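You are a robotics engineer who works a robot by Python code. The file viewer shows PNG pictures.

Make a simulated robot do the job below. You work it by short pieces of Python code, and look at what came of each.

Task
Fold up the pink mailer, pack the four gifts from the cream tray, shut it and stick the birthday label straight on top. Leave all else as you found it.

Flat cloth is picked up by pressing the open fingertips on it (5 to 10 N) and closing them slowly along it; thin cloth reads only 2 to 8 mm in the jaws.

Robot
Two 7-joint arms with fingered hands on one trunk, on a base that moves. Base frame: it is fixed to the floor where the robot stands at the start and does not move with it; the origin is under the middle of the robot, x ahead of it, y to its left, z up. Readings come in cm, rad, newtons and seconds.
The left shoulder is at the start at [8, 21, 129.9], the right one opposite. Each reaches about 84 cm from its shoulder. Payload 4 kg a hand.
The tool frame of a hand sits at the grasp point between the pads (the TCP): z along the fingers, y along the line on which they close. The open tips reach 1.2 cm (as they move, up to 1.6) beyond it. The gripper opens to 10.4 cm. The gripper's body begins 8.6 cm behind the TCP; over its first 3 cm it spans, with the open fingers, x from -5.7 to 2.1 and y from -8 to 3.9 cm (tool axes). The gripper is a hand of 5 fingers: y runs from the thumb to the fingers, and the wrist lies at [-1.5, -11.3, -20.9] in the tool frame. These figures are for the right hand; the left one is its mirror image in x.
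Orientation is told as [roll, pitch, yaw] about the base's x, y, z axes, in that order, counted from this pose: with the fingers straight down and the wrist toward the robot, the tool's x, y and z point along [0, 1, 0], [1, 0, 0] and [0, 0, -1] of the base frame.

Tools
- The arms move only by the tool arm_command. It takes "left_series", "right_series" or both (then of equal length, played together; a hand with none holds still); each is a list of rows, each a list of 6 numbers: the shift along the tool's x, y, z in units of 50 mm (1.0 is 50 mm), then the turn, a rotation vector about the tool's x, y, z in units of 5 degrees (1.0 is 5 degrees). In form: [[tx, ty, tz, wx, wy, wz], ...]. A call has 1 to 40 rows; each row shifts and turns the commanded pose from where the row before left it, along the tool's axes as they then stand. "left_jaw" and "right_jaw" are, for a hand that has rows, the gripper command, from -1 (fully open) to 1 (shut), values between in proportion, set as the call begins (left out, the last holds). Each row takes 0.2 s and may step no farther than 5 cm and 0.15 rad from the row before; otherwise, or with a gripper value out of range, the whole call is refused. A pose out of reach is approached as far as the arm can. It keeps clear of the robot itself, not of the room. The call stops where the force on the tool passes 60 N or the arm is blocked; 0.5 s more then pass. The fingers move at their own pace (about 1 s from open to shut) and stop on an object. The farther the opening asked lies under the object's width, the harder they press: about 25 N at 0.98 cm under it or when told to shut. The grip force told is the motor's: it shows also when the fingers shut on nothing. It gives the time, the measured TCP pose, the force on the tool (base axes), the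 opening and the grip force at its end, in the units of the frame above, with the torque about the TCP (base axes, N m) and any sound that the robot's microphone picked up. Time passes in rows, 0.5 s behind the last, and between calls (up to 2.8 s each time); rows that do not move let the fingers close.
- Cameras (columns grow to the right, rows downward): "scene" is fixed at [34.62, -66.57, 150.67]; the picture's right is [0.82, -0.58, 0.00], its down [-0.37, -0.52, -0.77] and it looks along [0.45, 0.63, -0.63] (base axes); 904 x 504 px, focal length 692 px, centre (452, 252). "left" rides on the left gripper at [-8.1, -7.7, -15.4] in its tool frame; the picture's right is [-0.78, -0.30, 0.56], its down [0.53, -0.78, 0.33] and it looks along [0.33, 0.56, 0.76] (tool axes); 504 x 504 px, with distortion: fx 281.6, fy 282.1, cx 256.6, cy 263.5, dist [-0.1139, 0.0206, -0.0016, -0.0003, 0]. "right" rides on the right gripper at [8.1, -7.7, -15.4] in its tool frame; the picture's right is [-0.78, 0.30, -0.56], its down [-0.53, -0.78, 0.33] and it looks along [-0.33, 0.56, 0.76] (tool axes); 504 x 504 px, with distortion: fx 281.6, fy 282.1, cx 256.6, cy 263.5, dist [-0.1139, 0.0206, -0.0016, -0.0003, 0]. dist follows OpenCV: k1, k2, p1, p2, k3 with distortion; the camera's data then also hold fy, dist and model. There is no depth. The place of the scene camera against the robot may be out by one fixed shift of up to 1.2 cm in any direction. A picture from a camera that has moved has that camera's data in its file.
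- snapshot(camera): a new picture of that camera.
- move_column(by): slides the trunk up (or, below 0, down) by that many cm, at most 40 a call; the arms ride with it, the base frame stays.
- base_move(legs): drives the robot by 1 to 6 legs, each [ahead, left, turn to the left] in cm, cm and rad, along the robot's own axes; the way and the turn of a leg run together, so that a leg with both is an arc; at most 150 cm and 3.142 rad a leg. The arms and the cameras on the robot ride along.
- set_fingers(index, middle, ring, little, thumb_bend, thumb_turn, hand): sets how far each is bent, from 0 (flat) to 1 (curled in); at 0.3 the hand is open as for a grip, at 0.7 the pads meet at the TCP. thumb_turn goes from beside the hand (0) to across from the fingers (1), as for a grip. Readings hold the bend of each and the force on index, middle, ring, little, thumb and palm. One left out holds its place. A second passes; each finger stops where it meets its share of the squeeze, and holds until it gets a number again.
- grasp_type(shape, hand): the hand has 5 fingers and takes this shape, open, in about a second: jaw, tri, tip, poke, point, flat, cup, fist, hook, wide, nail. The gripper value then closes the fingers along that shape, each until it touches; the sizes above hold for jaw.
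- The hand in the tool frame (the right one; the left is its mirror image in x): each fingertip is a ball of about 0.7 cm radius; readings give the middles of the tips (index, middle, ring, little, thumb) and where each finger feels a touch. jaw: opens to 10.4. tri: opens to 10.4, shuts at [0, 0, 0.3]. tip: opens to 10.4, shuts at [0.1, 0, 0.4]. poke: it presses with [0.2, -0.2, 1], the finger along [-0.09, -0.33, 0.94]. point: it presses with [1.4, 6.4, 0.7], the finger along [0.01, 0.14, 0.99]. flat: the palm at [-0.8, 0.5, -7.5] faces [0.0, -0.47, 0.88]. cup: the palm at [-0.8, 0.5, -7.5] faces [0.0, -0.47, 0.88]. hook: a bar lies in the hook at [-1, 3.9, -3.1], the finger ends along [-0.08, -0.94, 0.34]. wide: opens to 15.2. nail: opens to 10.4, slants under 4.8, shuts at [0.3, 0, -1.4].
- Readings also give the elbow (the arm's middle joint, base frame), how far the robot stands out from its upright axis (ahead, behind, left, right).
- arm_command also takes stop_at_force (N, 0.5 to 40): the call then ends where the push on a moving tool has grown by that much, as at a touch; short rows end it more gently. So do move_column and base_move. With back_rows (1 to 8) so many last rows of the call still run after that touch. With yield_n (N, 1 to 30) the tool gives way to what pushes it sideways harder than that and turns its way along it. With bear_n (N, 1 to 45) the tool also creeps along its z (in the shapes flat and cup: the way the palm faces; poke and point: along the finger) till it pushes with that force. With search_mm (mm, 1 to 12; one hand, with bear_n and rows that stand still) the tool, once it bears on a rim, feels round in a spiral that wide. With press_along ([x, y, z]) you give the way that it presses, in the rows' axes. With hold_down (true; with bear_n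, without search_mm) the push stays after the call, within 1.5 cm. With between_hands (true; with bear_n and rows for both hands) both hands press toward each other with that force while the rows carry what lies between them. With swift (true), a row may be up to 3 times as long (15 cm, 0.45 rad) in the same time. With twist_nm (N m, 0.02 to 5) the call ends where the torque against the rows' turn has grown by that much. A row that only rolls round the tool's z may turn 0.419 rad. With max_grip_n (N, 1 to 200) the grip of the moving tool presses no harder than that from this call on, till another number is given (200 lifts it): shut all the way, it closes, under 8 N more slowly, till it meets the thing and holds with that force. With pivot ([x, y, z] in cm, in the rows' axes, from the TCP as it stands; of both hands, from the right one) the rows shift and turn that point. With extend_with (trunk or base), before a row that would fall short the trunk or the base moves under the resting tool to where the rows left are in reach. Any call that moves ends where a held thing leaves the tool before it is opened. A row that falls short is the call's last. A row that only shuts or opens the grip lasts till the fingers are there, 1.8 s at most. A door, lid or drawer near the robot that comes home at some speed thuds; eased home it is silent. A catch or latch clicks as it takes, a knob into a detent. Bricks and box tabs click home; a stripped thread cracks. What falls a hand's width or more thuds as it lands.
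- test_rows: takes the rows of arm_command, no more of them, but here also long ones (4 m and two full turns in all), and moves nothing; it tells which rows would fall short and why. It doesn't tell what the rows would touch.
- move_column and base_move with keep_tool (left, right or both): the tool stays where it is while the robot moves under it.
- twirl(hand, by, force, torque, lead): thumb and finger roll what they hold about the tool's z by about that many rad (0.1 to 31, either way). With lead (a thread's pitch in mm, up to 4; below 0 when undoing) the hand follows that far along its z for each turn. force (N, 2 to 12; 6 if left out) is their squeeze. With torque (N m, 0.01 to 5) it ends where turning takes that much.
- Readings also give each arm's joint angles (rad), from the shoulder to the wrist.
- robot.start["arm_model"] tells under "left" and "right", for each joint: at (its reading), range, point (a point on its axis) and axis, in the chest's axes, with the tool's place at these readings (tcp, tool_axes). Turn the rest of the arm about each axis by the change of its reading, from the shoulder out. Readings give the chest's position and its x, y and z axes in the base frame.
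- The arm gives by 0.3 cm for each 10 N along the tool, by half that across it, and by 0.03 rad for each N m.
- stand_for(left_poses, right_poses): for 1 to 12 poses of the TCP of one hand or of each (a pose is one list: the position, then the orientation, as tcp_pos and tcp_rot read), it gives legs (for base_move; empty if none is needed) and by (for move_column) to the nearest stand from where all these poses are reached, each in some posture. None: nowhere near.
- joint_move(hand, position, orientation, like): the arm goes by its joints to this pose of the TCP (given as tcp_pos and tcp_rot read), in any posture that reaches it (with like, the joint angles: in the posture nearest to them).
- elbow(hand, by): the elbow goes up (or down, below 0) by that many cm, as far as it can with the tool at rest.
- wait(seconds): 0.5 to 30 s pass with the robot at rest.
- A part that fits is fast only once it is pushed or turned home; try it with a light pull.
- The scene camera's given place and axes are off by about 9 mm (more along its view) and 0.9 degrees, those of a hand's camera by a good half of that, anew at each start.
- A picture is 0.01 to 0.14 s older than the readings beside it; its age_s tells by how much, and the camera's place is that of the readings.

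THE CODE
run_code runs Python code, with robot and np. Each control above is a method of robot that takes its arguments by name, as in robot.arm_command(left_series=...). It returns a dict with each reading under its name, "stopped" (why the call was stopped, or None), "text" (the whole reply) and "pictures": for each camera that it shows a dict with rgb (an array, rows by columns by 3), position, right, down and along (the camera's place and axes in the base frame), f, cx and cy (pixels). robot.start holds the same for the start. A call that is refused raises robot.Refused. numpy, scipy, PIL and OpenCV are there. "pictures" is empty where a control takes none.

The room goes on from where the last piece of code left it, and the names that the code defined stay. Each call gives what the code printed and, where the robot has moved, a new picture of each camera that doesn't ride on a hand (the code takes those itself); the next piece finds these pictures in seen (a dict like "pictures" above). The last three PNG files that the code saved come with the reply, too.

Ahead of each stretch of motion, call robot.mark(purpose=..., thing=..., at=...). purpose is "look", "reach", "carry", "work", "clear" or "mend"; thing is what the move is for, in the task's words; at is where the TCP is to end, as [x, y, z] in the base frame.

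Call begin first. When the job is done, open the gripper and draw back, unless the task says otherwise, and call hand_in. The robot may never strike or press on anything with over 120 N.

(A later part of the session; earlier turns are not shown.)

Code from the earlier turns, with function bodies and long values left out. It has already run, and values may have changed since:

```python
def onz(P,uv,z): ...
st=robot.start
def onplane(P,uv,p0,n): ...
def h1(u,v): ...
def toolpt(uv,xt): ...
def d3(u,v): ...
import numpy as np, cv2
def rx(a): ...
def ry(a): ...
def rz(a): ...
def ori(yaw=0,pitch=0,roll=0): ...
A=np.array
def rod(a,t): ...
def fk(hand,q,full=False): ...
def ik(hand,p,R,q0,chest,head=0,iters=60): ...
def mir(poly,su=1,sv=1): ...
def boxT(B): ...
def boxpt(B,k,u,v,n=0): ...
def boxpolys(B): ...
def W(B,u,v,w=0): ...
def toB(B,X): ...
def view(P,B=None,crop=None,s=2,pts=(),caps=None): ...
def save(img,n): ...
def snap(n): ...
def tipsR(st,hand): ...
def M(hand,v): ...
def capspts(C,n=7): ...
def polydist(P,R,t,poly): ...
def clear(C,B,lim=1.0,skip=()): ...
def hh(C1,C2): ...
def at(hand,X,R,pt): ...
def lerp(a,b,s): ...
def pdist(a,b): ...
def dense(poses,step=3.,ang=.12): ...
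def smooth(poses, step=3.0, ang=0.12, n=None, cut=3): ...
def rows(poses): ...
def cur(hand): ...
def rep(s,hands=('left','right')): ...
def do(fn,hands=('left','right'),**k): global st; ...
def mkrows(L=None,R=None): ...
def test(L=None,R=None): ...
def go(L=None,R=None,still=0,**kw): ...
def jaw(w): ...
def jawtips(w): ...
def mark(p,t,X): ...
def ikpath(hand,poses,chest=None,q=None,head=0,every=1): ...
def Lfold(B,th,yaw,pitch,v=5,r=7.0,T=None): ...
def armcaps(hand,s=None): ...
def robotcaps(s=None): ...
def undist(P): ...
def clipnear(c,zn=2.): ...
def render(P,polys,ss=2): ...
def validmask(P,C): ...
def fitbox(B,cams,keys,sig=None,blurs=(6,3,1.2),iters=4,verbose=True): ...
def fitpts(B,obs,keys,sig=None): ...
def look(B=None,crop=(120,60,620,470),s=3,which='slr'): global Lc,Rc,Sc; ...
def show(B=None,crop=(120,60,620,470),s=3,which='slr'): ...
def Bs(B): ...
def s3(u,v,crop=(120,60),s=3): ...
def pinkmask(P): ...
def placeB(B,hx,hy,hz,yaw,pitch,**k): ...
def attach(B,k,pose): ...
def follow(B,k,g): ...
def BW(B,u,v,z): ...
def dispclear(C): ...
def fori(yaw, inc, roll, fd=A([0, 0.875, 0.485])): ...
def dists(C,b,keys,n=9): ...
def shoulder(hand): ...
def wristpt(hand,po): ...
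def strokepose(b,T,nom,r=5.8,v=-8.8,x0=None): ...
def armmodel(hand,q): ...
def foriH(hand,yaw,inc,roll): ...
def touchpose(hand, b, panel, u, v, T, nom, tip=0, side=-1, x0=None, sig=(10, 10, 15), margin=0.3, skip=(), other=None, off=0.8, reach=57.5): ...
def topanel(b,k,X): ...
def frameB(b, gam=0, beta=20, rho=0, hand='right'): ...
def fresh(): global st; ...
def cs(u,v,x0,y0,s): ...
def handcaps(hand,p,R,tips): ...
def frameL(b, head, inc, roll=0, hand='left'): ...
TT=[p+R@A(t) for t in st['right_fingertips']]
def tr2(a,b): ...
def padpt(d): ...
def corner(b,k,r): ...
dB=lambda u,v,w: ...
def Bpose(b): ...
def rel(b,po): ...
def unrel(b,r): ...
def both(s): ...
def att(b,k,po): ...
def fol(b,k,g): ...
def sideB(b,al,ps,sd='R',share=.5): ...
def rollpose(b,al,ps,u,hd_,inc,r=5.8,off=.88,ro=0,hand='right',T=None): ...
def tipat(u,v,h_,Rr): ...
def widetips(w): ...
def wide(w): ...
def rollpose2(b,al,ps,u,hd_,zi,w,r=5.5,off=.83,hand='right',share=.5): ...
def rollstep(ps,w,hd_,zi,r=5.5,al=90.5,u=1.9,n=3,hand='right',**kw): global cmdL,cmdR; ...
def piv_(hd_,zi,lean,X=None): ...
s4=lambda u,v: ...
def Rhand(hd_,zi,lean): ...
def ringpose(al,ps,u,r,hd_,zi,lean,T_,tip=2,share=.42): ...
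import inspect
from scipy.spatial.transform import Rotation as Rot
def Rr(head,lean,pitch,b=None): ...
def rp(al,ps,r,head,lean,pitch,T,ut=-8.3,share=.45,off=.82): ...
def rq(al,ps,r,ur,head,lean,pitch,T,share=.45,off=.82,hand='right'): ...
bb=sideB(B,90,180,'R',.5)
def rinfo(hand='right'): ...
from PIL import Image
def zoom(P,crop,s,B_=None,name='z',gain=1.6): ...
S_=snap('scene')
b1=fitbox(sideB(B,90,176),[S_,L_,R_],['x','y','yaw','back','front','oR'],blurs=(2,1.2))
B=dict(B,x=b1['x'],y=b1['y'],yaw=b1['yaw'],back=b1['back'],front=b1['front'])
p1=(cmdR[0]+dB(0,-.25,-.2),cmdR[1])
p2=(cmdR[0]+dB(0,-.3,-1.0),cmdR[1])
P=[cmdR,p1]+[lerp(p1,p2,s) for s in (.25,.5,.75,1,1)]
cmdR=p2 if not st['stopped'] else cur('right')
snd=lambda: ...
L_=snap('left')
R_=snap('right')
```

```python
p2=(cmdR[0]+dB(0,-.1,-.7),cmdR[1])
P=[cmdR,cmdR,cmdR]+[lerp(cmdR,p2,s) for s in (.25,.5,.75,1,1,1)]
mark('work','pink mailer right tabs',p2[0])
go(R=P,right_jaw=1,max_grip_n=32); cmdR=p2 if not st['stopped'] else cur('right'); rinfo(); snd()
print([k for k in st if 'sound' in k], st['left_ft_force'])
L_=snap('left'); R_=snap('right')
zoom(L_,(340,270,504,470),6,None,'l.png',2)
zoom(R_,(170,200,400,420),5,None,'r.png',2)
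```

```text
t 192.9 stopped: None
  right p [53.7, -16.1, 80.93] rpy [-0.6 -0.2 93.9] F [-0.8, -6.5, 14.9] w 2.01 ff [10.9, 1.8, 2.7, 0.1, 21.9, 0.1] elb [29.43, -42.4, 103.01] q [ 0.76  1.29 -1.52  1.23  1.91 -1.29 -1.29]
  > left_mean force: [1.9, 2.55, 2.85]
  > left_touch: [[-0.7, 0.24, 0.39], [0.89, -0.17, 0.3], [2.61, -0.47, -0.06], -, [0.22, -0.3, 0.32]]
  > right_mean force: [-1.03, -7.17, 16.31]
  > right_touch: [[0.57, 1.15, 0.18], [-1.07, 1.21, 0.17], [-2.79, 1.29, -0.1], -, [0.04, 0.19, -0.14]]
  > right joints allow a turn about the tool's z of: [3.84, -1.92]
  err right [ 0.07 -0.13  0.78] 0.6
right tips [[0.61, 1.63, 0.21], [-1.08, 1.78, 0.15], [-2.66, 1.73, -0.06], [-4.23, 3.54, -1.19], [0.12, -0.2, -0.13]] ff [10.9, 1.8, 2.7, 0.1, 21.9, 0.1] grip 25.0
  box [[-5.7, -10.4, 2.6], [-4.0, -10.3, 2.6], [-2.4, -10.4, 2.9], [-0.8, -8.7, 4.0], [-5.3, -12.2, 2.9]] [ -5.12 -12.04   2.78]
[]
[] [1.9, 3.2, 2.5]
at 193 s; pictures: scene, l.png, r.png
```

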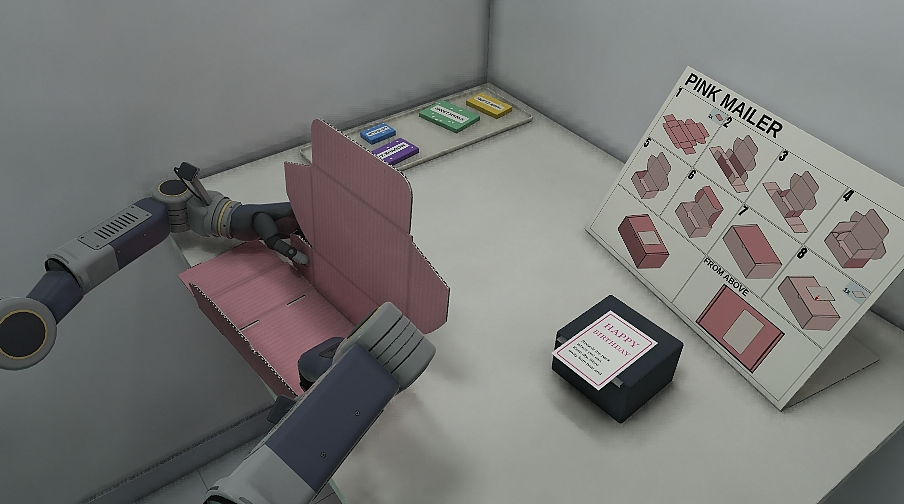

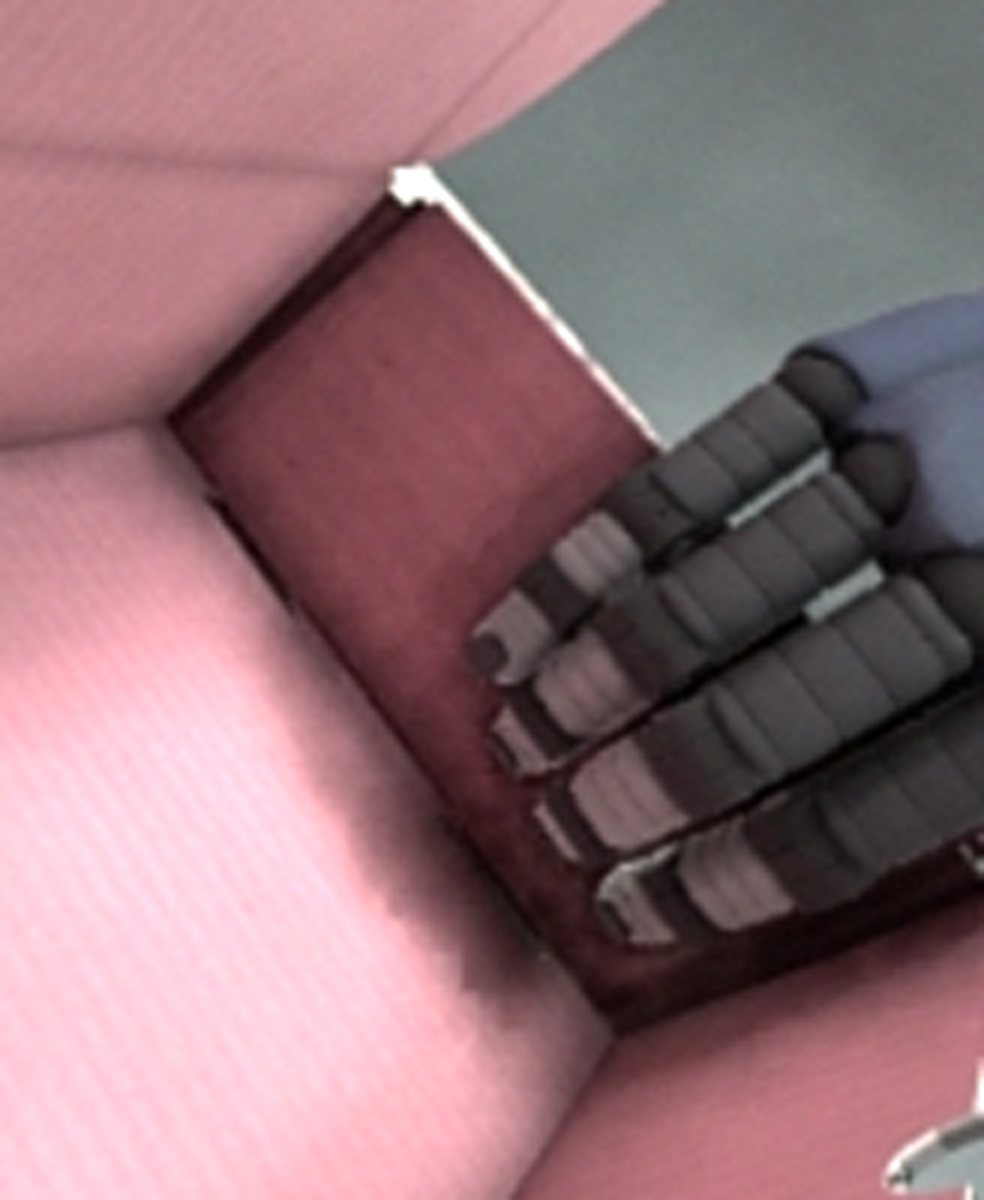

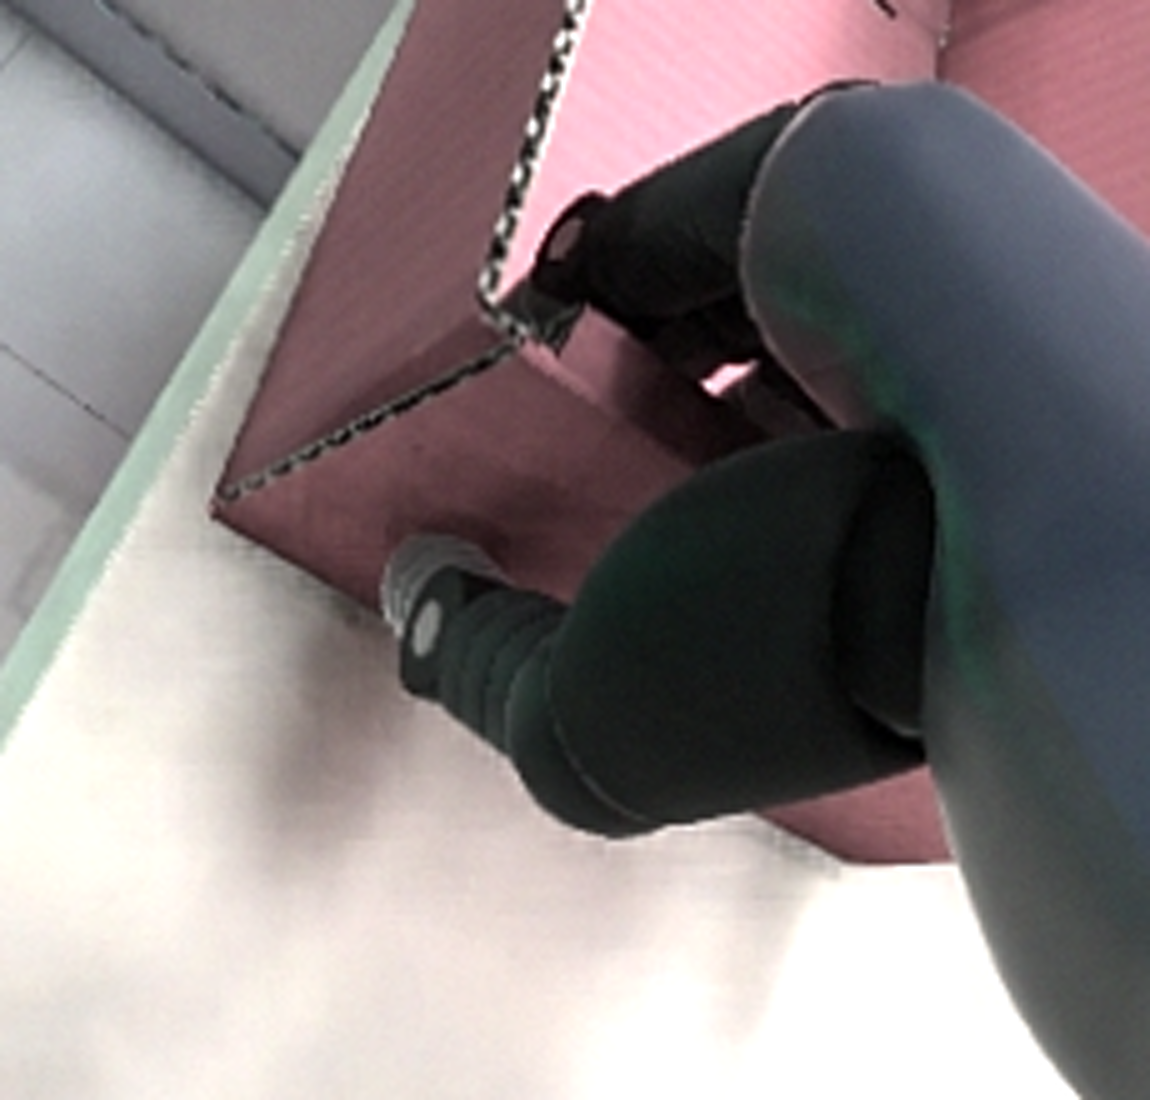

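```python
print(st['text'])
imgs=[snap('left')['rgb'].astype(float) for _ in range(6)]
Lm=dict(L_,rgb=np.mean(imgs,0))
g=np.clip(255*(Lm['rgb']/110)**.7,0,255).astype(np.uint8)
im=Image.fromarray(g).crop((355,325,455,450)).resize((1100,1375),Image.LANCZOS); im.save('l.png')
imgs=[snap('right')['rgb'].astype(float) for _ in range(6)]
g=np.clip(255*(np.mean(imgs,0)/130)**.7,0,255).astype(np.uint8)
im=Image.fromarray(g).crop((245,235,335,305)).resize((1260,980),Image.LANCZOS); im.save('r.png')
```

```text
time_s: 192.9
left_tcp_pos: [63.79, 10.06, 83.08]
left_tcp_rot: [-1.3, -0.131, 0.027]
left_ft_force: [1.9, 3.2, 2.5]
left_mean force: [1.9, 2.55, 2.85]
left_wrist_torque: [0.01, 0.07, 0.0]
left_gripper_width: 0.0
left_finger_force: 20.1
left_shape: jaw
left_bend: [0.7, 0.71, 0.72, 0.71, 0.69, 1.0]
left_finger forces: [11.7, 6.2, 1.1, 0.0, 17.7, 0.0]
left_fingertips: [[-0.63, 0.6, 0.37], [1.03, 0.34, 0.36], [2.8, 0.04, -0.06], [4.31, 0.27, -1.2], [0.08, -0.84, 0.17]]
left_touch: [[-0.7, 0.24, 0.39], [0.89, -0.17, 0.3], [2.61, -0.47, -0.06], -, [0.22, -0.3, 0.32]]
left_joint angles: [-0.195, 0.565, 0.744, 1.091, 1.073, -1.307, -0.276]
left_elbow: [24.75, 16.76, 85.15]
right_tcp_pos: [53.7, -16.1, 80.93]
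right_tcp_rot: [-0.01, -0.003, 1.638]
right_ft_force: [-0.8, -6.5, 14.9]
right_mean force: [-1.03, -7.17, 16.31]
right_wrist_torque: [0.13, 0.03, 0.06]
right_gripper_width: 2.01
right_finger_force: 25.0
right_shape: wide
right_bend: [0.65, 0.63, 0.63, 0.51, 0.79, 1.0]
right_finger forces: [10.9, 1.8, 2.7, 0.1, 21.9, 0.1]
right_fingertips: [[0.61, 1.63, 0.21], [-1.08, 1.78, 0.15], [-2.66, 1.73, -0.06], [-4.23, 3.54, -1.19], [0.12, -0.2, -0.13]]
right_touch: [[0.57, 1.15, 0.18], [-1.07, 1.21, 0.17], [-2.79, 1.29, -0.1], -, [0.04, 0.19, -0.14]]
right_joint angles: [0.764, 1.293, -1.525, 1.225, 1.911, -1.286, -1.288]
right_elbow: [29.43, -42.4, 103.01]
right joints allow a turn about the tool's z of: [3.84, -1.92]
trunk travel left (down, up): [-48.7, 35.3]
robot x, y, heading: [2.35, 0.23, -0.002]
stands out: [66.0, 27.0, 35.7, 49.4]
chest position: [2.42, -0.19, 111.21]
chest axes: [[1.0, -0.0029, -0.0011], [0.0029, 1.0, 0.0007], [0.0011, -0.0007, 1.0]]
at 193 s; pictures: l.png, r.png
```

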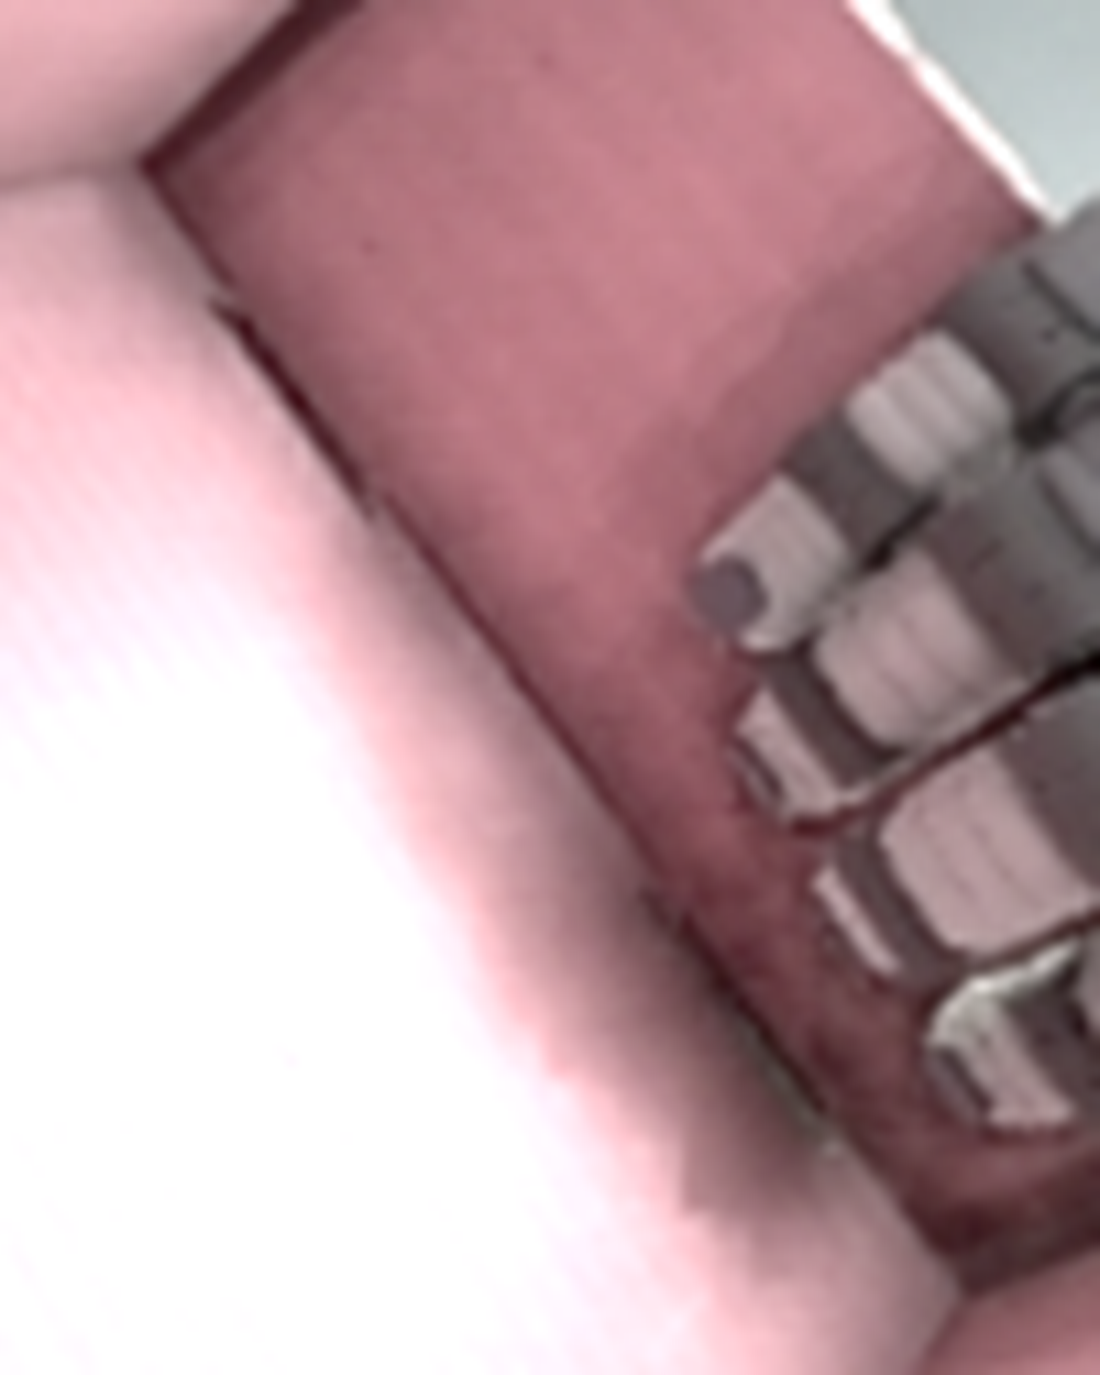

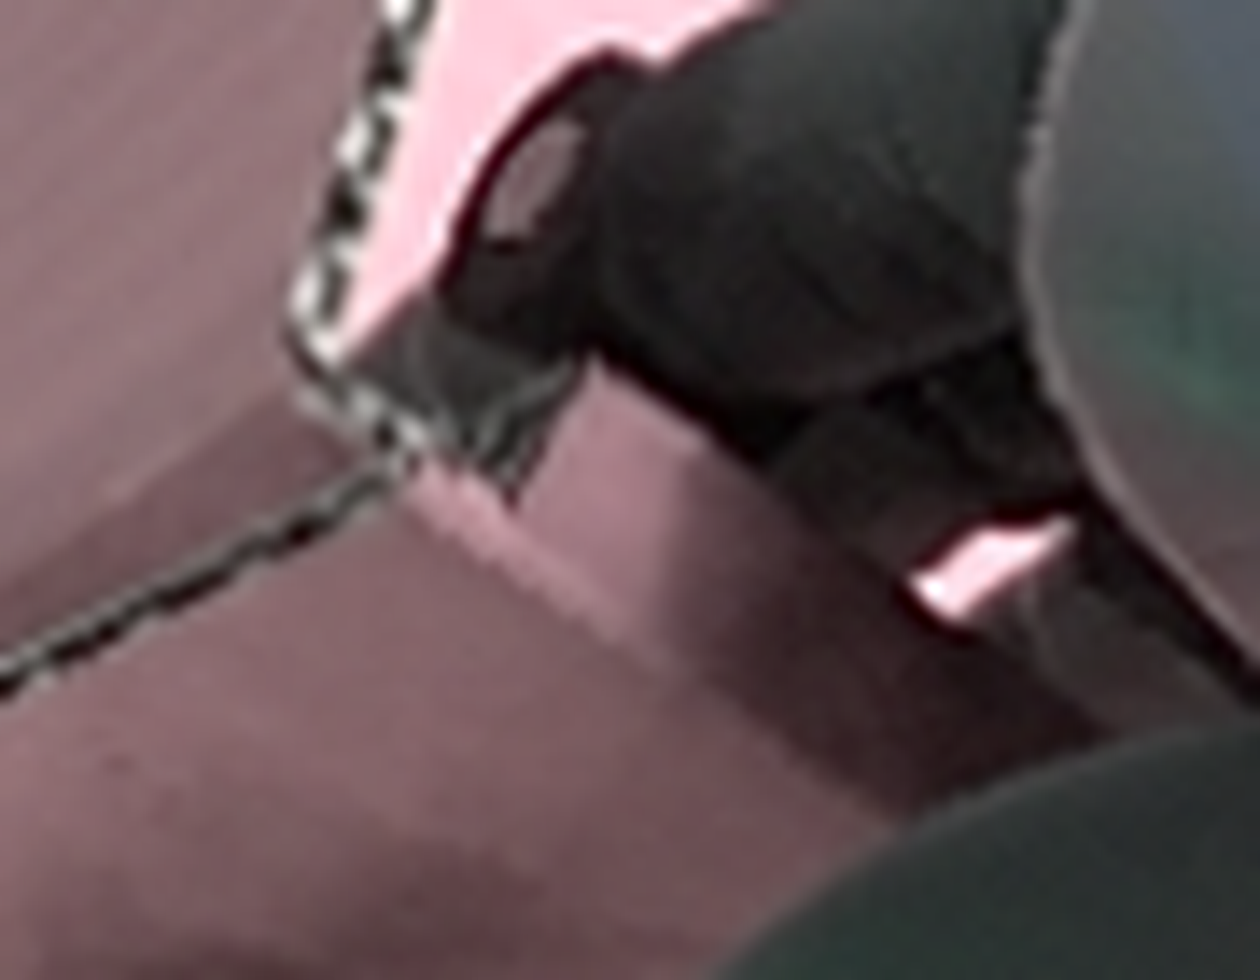

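```python
p1=(cmdR[0]+dB(0,-.35,-.2),cmdR[1]); p2=(cmdR[0]+dB(0,-.45,-1.0),cmdR[1])
P=[cmdR,p1]+[lerp(p1,p2,s) for s in (.25,.5,.75,1,1,1)]
mark('work','pink mailer right tabs',p2[0])
go(R=P); cmdR=p2 if not st['stopped'] else cur('right'); rinfo(); snd()
def zz():
    g=np.clip(255*(np.mean([snap('left')['rgb'].astype(float) for _ in range(4)],0)/120)**.7,0,255).astype(np.uint8)
    Image.fromarray(g).crop((355,325,455,450)).resize((800,1000),Image.LANCZOS).save('l.png')
    g=np.clip(255*(np.mean([snap('right')['rgb'].astype(float) for _ in range(4)],0)/130)**.7,0,255).astype(np.uint8)
    Image.fromarray(g).crop((205,220,345,330)).resize((1120,880),Image.LANCZOS).save('r.png')
zz()
```

```text
t 194.8 stopped: None
  right p [53.59, -16.26, 80.1] rpy [-0.6 -0.6 93.9] F [-1.2, -3.5, 19.8] w 2.06 ff [11.7, 3.0, 3.7, 0.1, 21.6, 0.0] elb [29.44, -42.23, 102.29] q [ 0.77  1.27 -1.53  1.22  1.9  -1.28 -1.31]
  > left_mean force: [1.67, 3.21, 0.44]
  > left_touch: [[-1.36, 0.15, 0.33], [0.89, -0.36, 0.22], [2.61, -0.63, 0.01], -, [-0.11, -0.48, 0.27]]
  > right_mean force: [-0.07, -3.38, 19.43]
  > right_touch: [[0.68, 1.28, 0.24], [-1.1, 1.28, 0.24], [-2.77, 1.37, -0.09], -, [0.15, 0.39, -0.09]]
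  > right joints allow a turn about the tool's z of: [3.84, -1.92]
  err right [-0.09  0.16  0.95] 0.9
right tips [[0.61, 1.68, 0.27], [-1.04, 1.89, 0.18], [-2.74, 1.89, -0.02], [-4.23, 3.54, -1.19], [-0.02, -0.12, -0.05]] ff [11.7, 3.0, 3.7, 0.1, 21.6, 0.0] grip 24.3
  box [[-5.8, -10.5, 1.7], [-4.1, -10.3, 1.8], [-2.4, -10.4, 2.0], [-0.9, -8.8, 3.2], [-5.2, -12.3, 2.0]] [ -5.25 -12.18   1.95]
[]
at 195 s; pictures: scene, l.png, r.png
```

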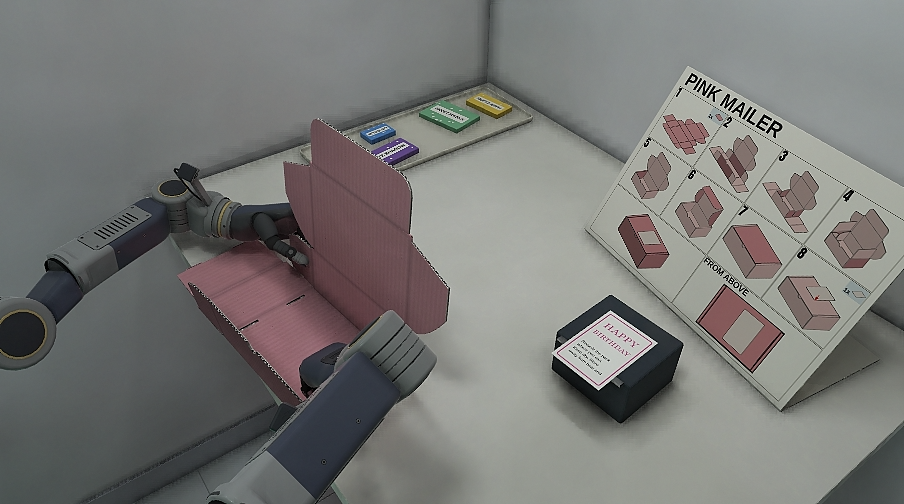

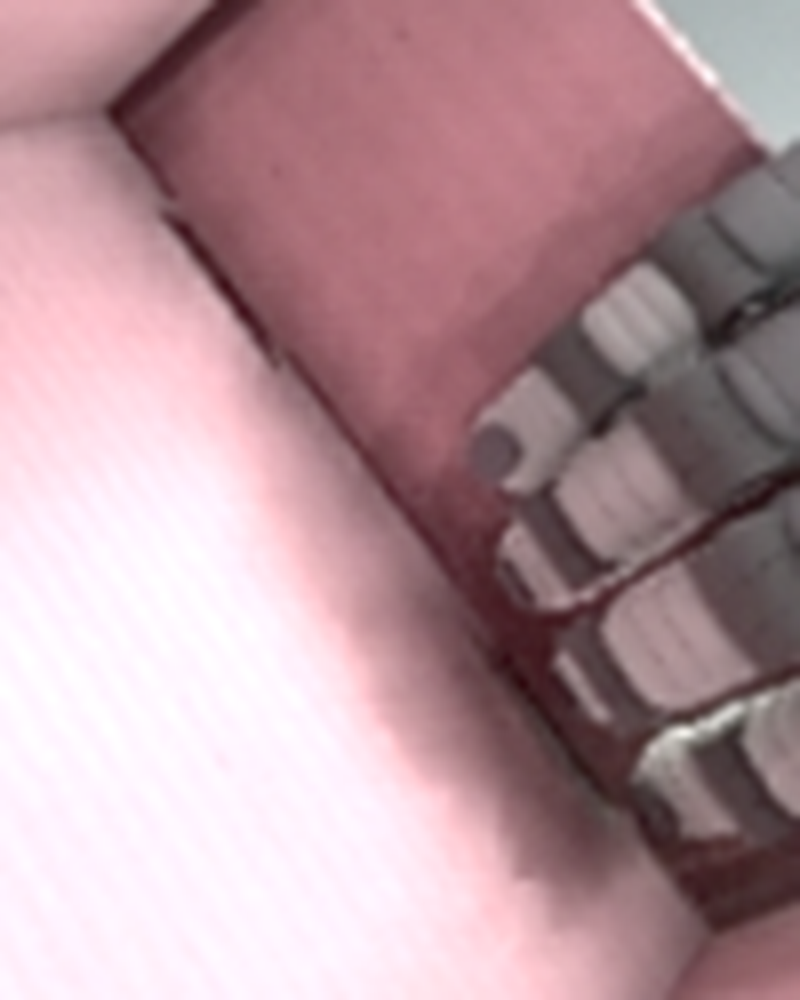

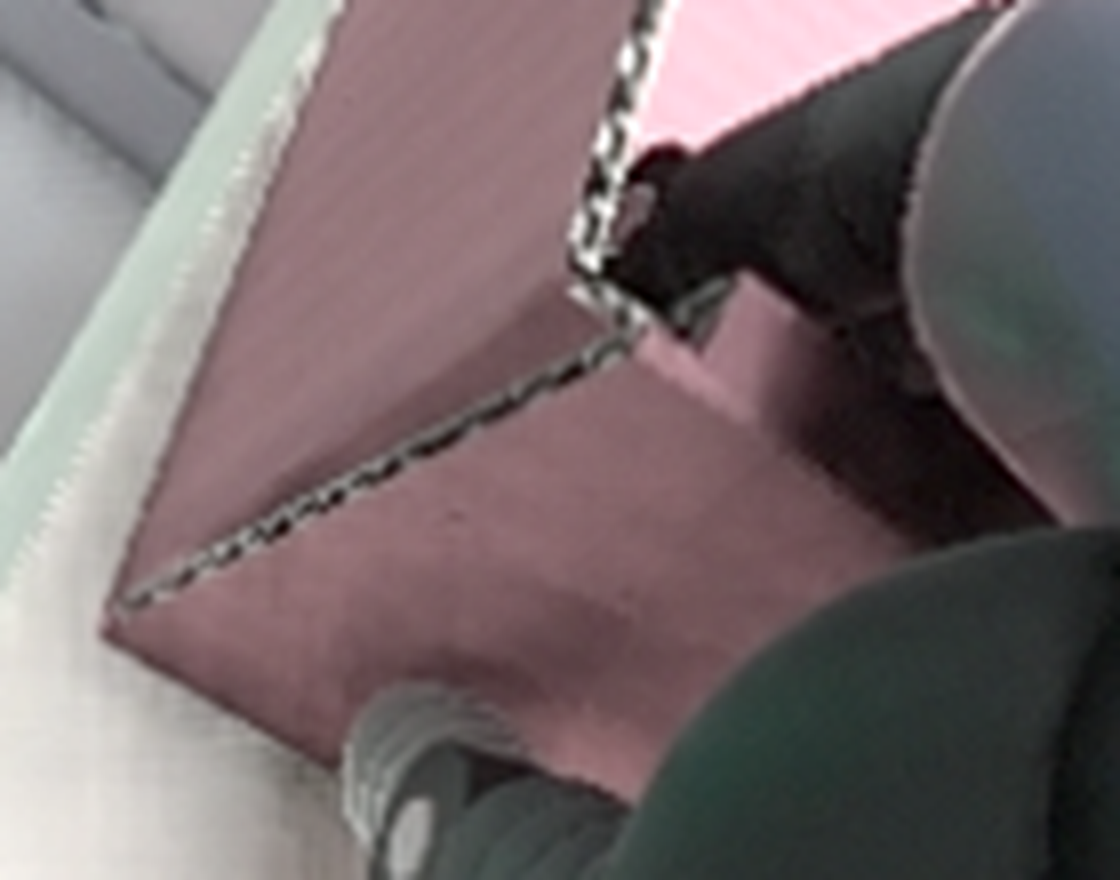

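```python
pm,Rm=cur('right')
piv=pm+Rm@A([0,1.0,0.2])
def tilt(po,piv,deg):
    ax=dB(1,0,0); Q=Rot.from_rotvec(ax*np.radians(deg)).as_matrix()
    return (piv+Q@(po[0]-piv),Q@po[1])
p0=(pm+A([0,0,-.55]),cmdR[1])
pT=tilt(p0,piv+A([0,0,-.55]),19)
print('z',pT[1][:,2],'wrist',wristpt('right',*pT) if True else '')
bb=sideB(B,90,180,'R',.36)
TT=A(st['right_fingertips'])
for d in (0,10,19,25):
    q=tilt((pm,Rm),piv,d); print(d,clear(handcaps('right',*q,TT),bb,.9))
P=[cmdR]+[tilt(lerp(cmdR,p0,min(1,2*s)),piv+A([0,0,-.55]),19*s) for s in np.linspace(0,1,6)[1:]]
ikpath('right',P,every=5)
```

```text
Traceback (most recent call last):
  File "code128", line 8, in <module>
    print('z',pT[1][:,2],'wrist',wristpt('right',*pT) if True else '')
                                 ~~~~~~~^^^^^^^^^^^^^
TypeError: wristpt() takes 2 positional arguments but 3 were given
at 195 s; pictures: none, as the robot has not moved
```

```python
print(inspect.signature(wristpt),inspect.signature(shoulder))
bb=sideB(B,90,180,'R',.36)
TT=A(st['right_fingertips'])
for d in (0,10,19,25):
    q=tilt((pm,Rm),piv,d); print(d,clear(handcaps('right',*q,TT),bb,.9))
for c in handcaps('right',np.zeros(3),np.eye(3),TT): print(c[0],np.round(c[1],1),np.round(c[2],1),c[3])
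P=[cmdR]+[tilt(lerp(cmdR,p0,min(1,2*s)),piv+A([0,0,-.55]),19*s) for s in np.linspace(0,1,6)[1:]]
ikpath('right',P,every=5)
```

```text
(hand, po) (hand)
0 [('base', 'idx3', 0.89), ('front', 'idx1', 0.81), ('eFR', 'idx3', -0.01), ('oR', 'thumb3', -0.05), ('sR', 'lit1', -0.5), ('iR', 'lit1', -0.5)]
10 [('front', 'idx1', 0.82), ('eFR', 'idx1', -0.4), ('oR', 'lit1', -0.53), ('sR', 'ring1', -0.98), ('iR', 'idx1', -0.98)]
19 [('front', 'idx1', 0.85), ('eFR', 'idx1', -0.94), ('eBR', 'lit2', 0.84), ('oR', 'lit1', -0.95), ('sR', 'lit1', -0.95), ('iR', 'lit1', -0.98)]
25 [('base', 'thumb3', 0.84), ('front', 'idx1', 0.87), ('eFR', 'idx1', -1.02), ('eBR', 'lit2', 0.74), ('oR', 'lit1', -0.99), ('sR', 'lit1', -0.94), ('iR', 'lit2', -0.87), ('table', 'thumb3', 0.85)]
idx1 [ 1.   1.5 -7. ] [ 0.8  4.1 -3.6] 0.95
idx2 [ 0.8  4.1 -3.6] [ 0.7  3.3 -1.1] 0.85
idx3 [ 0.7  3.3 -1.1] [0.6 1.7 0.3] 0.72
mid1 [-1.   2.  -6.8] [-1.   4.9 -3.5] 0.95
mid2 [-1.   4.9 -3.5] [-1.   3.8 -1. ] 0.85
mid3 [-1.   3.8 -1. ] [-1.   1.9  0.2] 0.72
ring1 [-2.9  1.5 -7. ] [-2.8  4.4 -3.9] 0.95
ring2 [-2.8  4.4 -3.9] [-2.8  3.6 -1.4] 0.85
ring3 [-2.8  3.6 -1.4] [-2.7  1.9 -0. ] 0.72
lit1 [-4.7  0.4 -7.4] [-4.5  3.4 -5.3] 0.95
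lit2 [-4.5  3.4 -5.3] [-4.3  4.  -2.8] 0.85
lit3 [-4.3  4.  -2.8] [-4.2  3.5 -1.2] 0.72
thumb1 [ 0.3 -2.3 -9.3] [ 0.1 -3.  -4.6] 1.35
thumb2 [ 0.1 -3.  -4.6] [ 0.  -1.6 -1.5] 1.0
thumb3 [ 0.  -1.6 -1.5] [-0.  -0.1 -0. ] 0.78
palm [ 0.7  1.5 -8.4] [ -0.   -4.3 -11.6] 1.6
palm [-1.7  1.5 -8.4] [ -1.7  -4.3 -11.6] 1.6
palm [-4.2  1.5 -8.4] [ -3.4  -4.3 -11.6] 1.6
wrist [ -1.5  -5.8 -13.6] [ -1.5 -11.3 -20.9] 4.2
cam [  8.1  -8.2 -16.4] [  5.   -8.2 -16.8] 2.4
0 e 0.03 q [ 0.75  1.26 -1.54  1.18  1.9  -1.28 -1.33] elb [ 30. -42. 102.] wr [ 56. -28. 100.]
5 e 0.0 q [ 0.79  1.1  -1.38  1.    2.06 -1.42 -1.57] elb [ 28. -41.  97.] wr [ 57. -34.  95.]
at 195 s; pictures: none, as the robot has not moved
```

```python
P=[cmdR]+[tilt(lerp(cmdR,p0,min(1,2*s)),piv+A([0,0,-.55]),10*s) for s in np.linspace(0,1,7)[1:]]
mark('work','pink mailer right tabs',P[-1][0])
go(R=P,right_jaw=1,max_grip_n=18,stop_at_force=18); cmdR=P[-1] if not st['stopped'] else cur('right'); rinfo(); snd(); print(st['right_wrist_torque'],st['left_ft_force'])
zz()
```

```text
t 196.3 stopped: None
  right p [53.54, -16.23, 79.99] rpy [-0.2 -9.5 94.3] F [0.8, -0.5, 12.6] w 2.08 ff [5.8, 0.7, 2.1, 7.8, 17.5, 0.1] elb [28.49, -42.17, 100.33] q [ 0.79  1.21 -1.48  1.14  2.01 -1.33 -1.44]
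  > left_touch: [[-0.7, 0.09, 0.48], [1.03, -0.2, 0.15], [2.57, -0.63, 0.04], -, [0.2, -0.4, 0.23]]
  > right_touch: [[0.57, 1.14, 0.14], [-1.07, 1.36, 0.12], [-2.75, 1.43, -0.08], [-4.78, 2.37, -5.87], [0.0, 0.26, -0.01]]
  > right joints allow a turn about the tool's z of: [1.047, -1.745]
  err right [-0.05  0.05  0.62] 0.8
right tips [[0.63, 1.76, 0.3], [-0.93, 1.87, 0.19], [-2.79, 1.91, 0.02], [-4.21, 3.64, -1.15], [-0.02, -0.12, -0.05]] ff [5.8, 0.7, 2.1, 7.8, 17.5, 0.1] grip 18.1
  box [[-5.9, -10.3, 1.8], [-4.3, -10.3, 2.0], [-2.4, -10.4, 2.1], [-1.0, -8.9, 3.6], [-5.3, -12.3, 1.9]] [ -5.3  -12.15   1.84]
[]
[-0.42, -0.16, 0.42] [0.8, 1.9, 2.5]
at 196 s; pictures: scene, l.png, r.png
```

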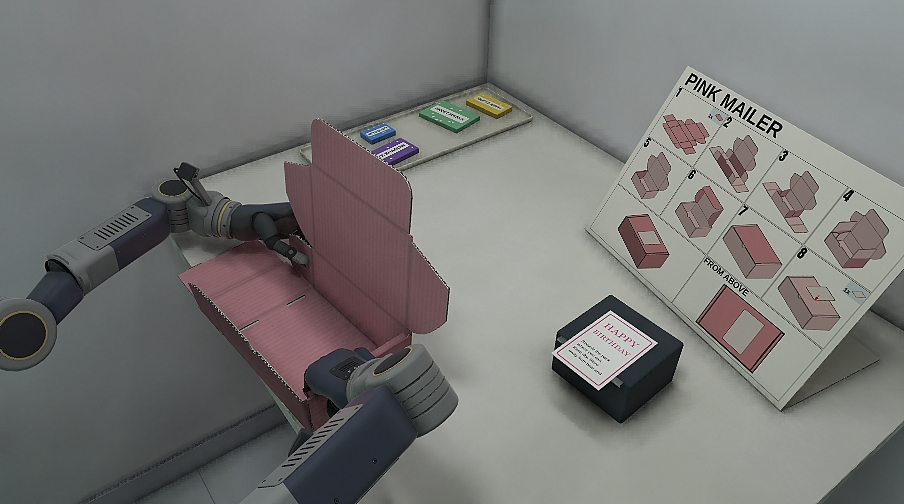

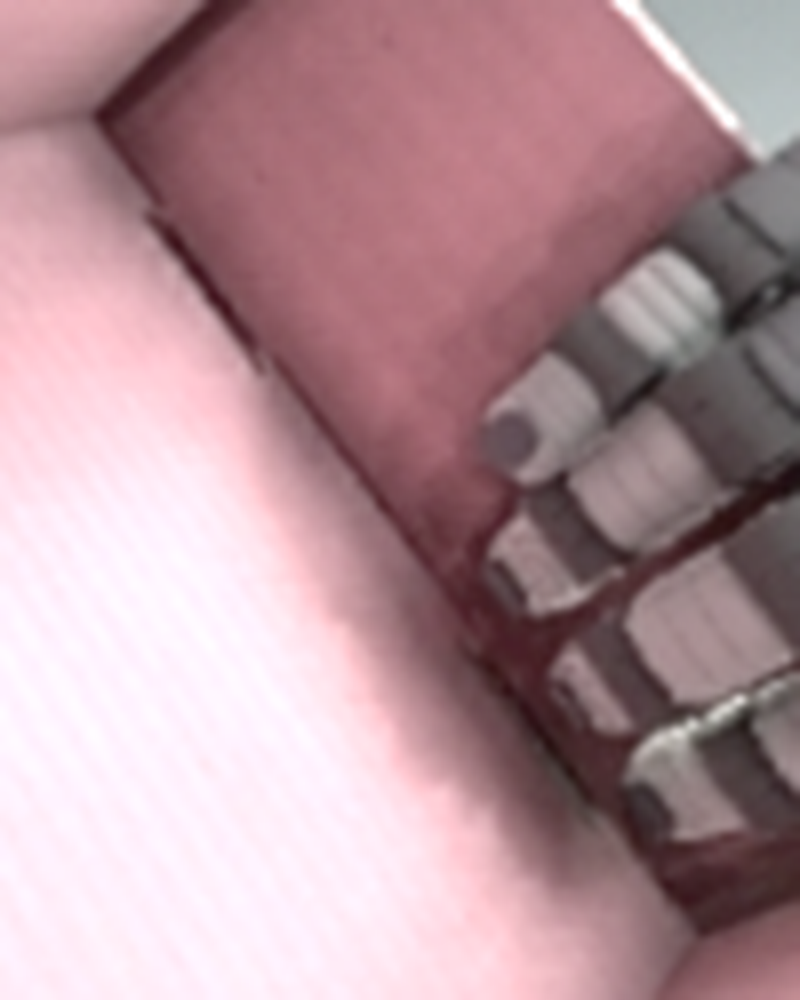

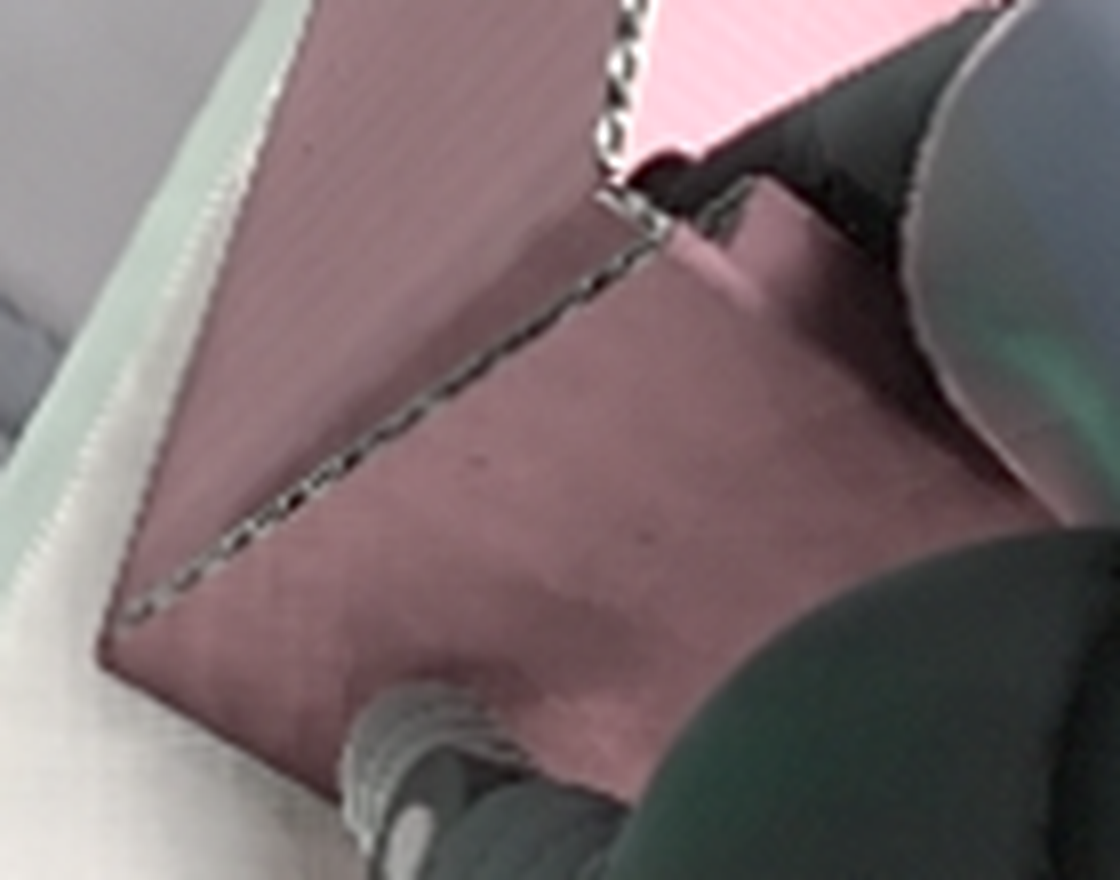

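```python
R_=snap('right'); L_=snap('left'); S_=snap('scene')
b1=fitbox(sideB(B,90,180),[S_,L_,R_],['x','y','yaw','back','front'],blurs=(2,1.2))
def onplane(P,uv,X0,n):
    a=onz(P,uv,0.); o=A(P['position'],float); d=a-o
    return o+d*((X0-o)@n)/(d@n)
def onu(P,uv,u,b=None):
    b=B if b is None else b
    return toB(b,onplane(P,uv,W(b,u,0,0),rz(b['yaw'])@A([1.,0,0])))
g=np.clip(255*(np.mean([snap('right')['rgb'].astype(float) for _ in range(8)],0)/130)**.7,0,255).astype(np.uint8)
Image.fromarray(g).crop((270,230,320,270)).resize((1200,960),Image.BICUBIC).save('r.png')
for nm,uv,u in [('outer top outer corner',(668,243),-7.5),('outer top inner',(685,222),-7.5),('spacer a',(728,243),-7.1),('spacer b',(758,178),-7.1),('outer bottom',(103,660),-7.5),('front top',(605,190),-8.0)]:
    print(nm,np.round(onu(R_,(205+uv[0]/8-.5,220+uv[1]/8-.5),u,b1),2))
Image.fromarray(S_['rgb']).crop((340,300,440,400)).resize((1000,1000),Image.BICUBIC).save('s.png')
```

```text
fit {'x': (57.43, 0.02), 'y': (-3.77, 0.03), 'yaw': (6.29, 0.09), 'back': (86.28, 0.1), 'front': (87.16, 0.39)} res 818.7
outer top outer corner [ -7.5  -11.3    7.59]
outer top inner [ -7.5  -11.21   7.75]
spacer a [ -7.1  -11.09   7.74]
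spacer b [ -7.1  -10.61   7.98]
outer bottom [ -7.5  -11.41   0.01]
front top [ -8.   -11.07   7.46]
at 196 s; pictures: r.png, s.png
```

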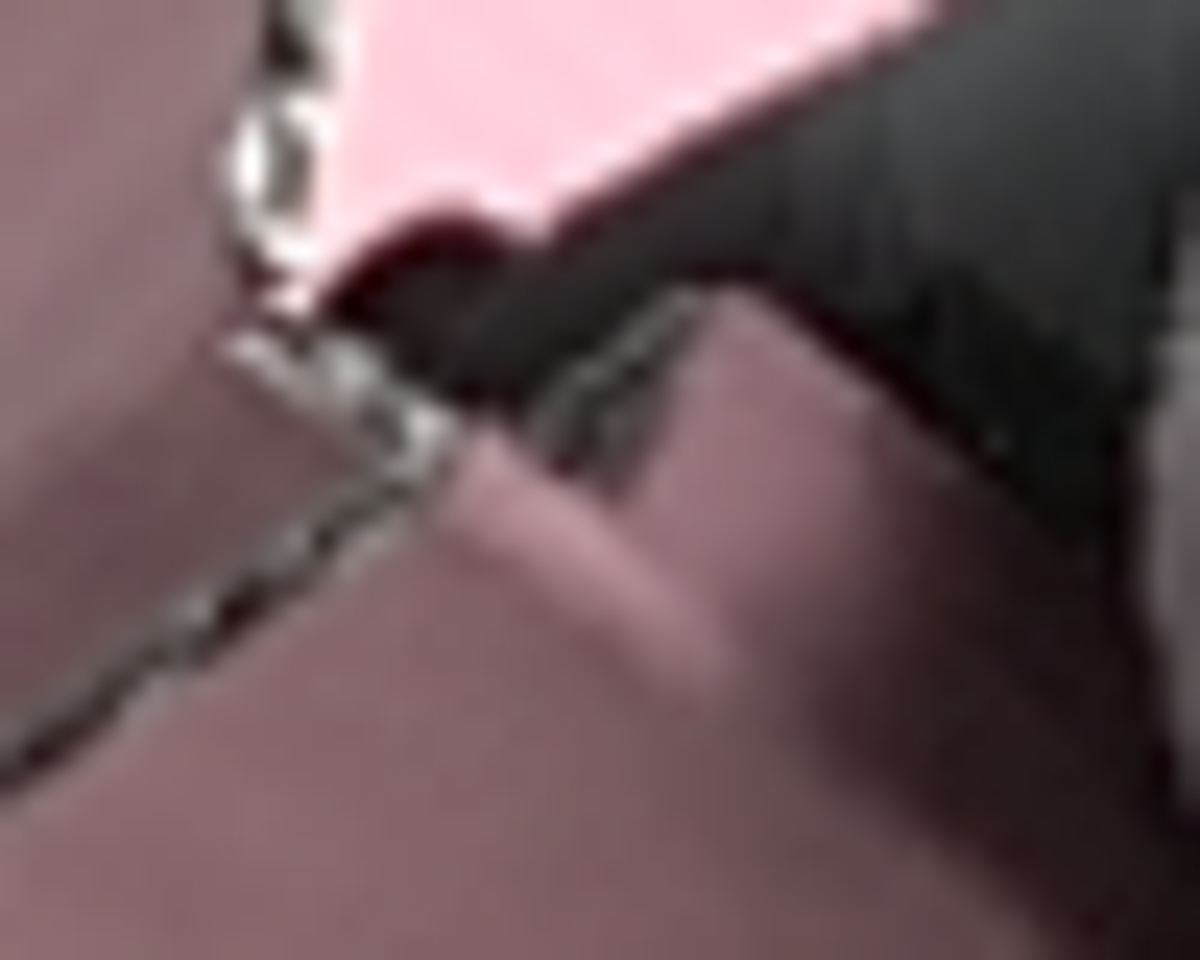

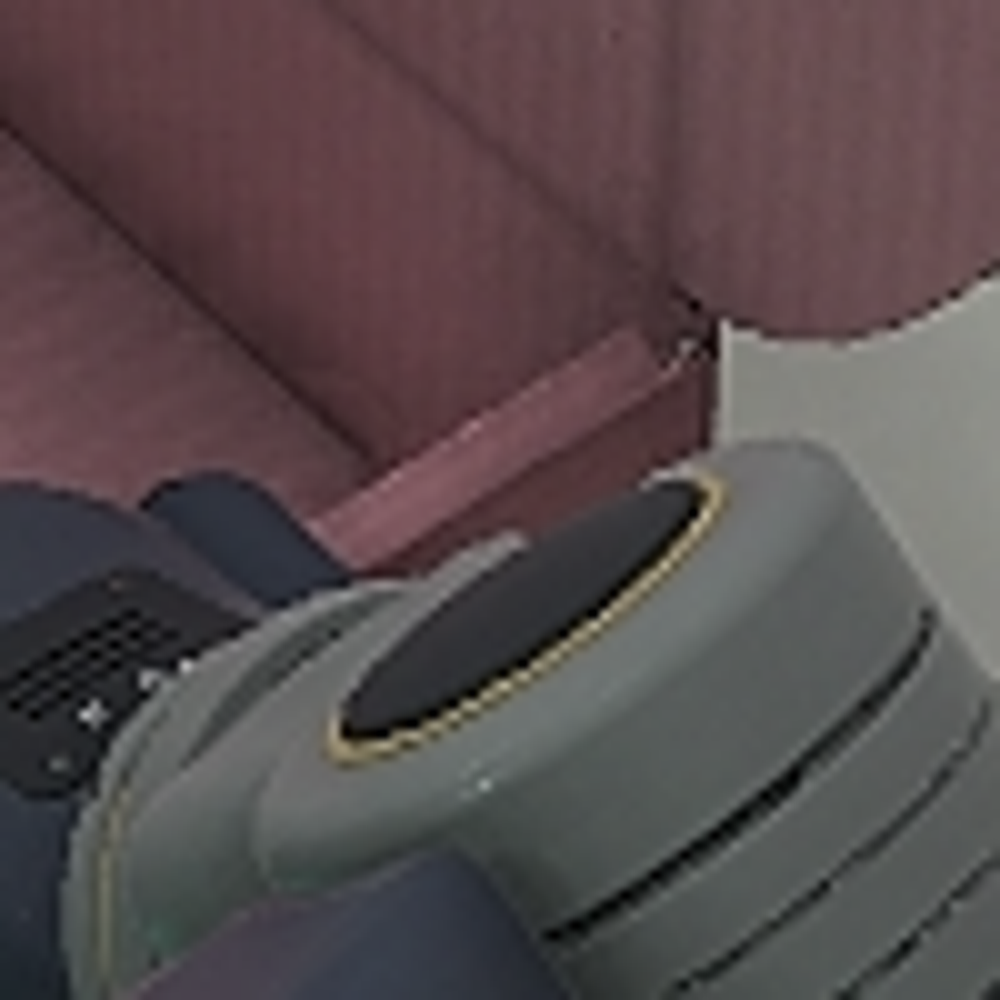

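```python
B=dict(B,x=b1['x'],y=b1['y'],yaw=b1['yaw'],back=b1['back'],front=b1['front'])
pm,Rm=cur('right'); piv=pm+Rm@A([0,1.0,0.2])
q=tilt(cmdR,piv+A([0,0,-.6]),-1.2); p2=(q[0]+A([0,0,-.85]),q[1])
P=[lerp(cmdR,p2,s) for s in (0,.25,.5,.75,1,1,1)]
mark('work','pink mailer right tabs',p2[0])
go(R=P,stop_at_force=30); cmdR=P[-1] if not st['stopped'] else cur('right'); rinfo(); snd(); print(st['right_wrist_torque'],st['left_ft_force'])
zz()
```

```text
t 198.0 stopped: None
  right p [53.65, -16.34, 79.63] rpy [-0.7 -8.8 94.4] F [-0.8, -1.3, 22.1] w 1.99 ff [5.9, 0.4, 2.0, 9.8, 15.6, 0.0] elb [28.28, -42.72, 100.05] q [ 0.79  1.2  -1.48  1.14  1.99 -1.31 -1.44]
  > left_mean force: [1.55, 1.57, 3.39]
  > left_touch: [[-0.34, 0.09, 0.31], [0.9, -0.21, 0.23], [2.65, -0.65, 0.01], -, [0.15, -0.45, 0.22]]
  > right_mean force: [-0.43, -2.72, 21.73]
  > right_touch: [[0.59, 1.14, 0.25], [-1.21, 1.17, 0.03], [-2.81, 1.37, -0.04], [-4.77, 2.3, -6.18], [-0.02, 0.31, -0.04]]
  > right joints allow a turn about the tool's z of: [4.014, -1.745]
  err right [ 0.06 -0.06  1.08] 1.1
right tips [[0.55, 1.69, 0.3], [-1.12, 1.9, 0.2], [-2.79, 1.91, 0.02], [-4.26, 3.28, -1.23], [0.06, -0.21, 0.02]] ff [5.9, 0.4, 2.0, 9.8, 15.6, 0.0] grip 17.7
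  box [[-5.6, -10.3, 1.4], [-4.0, -10.2, 1.6], [-2.3, -10.3, 1.8], [-0.8, -9.2, 3.3], [-5.2, -12.3, 1.4]] [ -5.14 -12.08   1.48]
[]
[-0.13, -0.43, 0.28] [0.8, 0.8, 3.5]
at 198 s; pictures: scene, l.png, r.png
```

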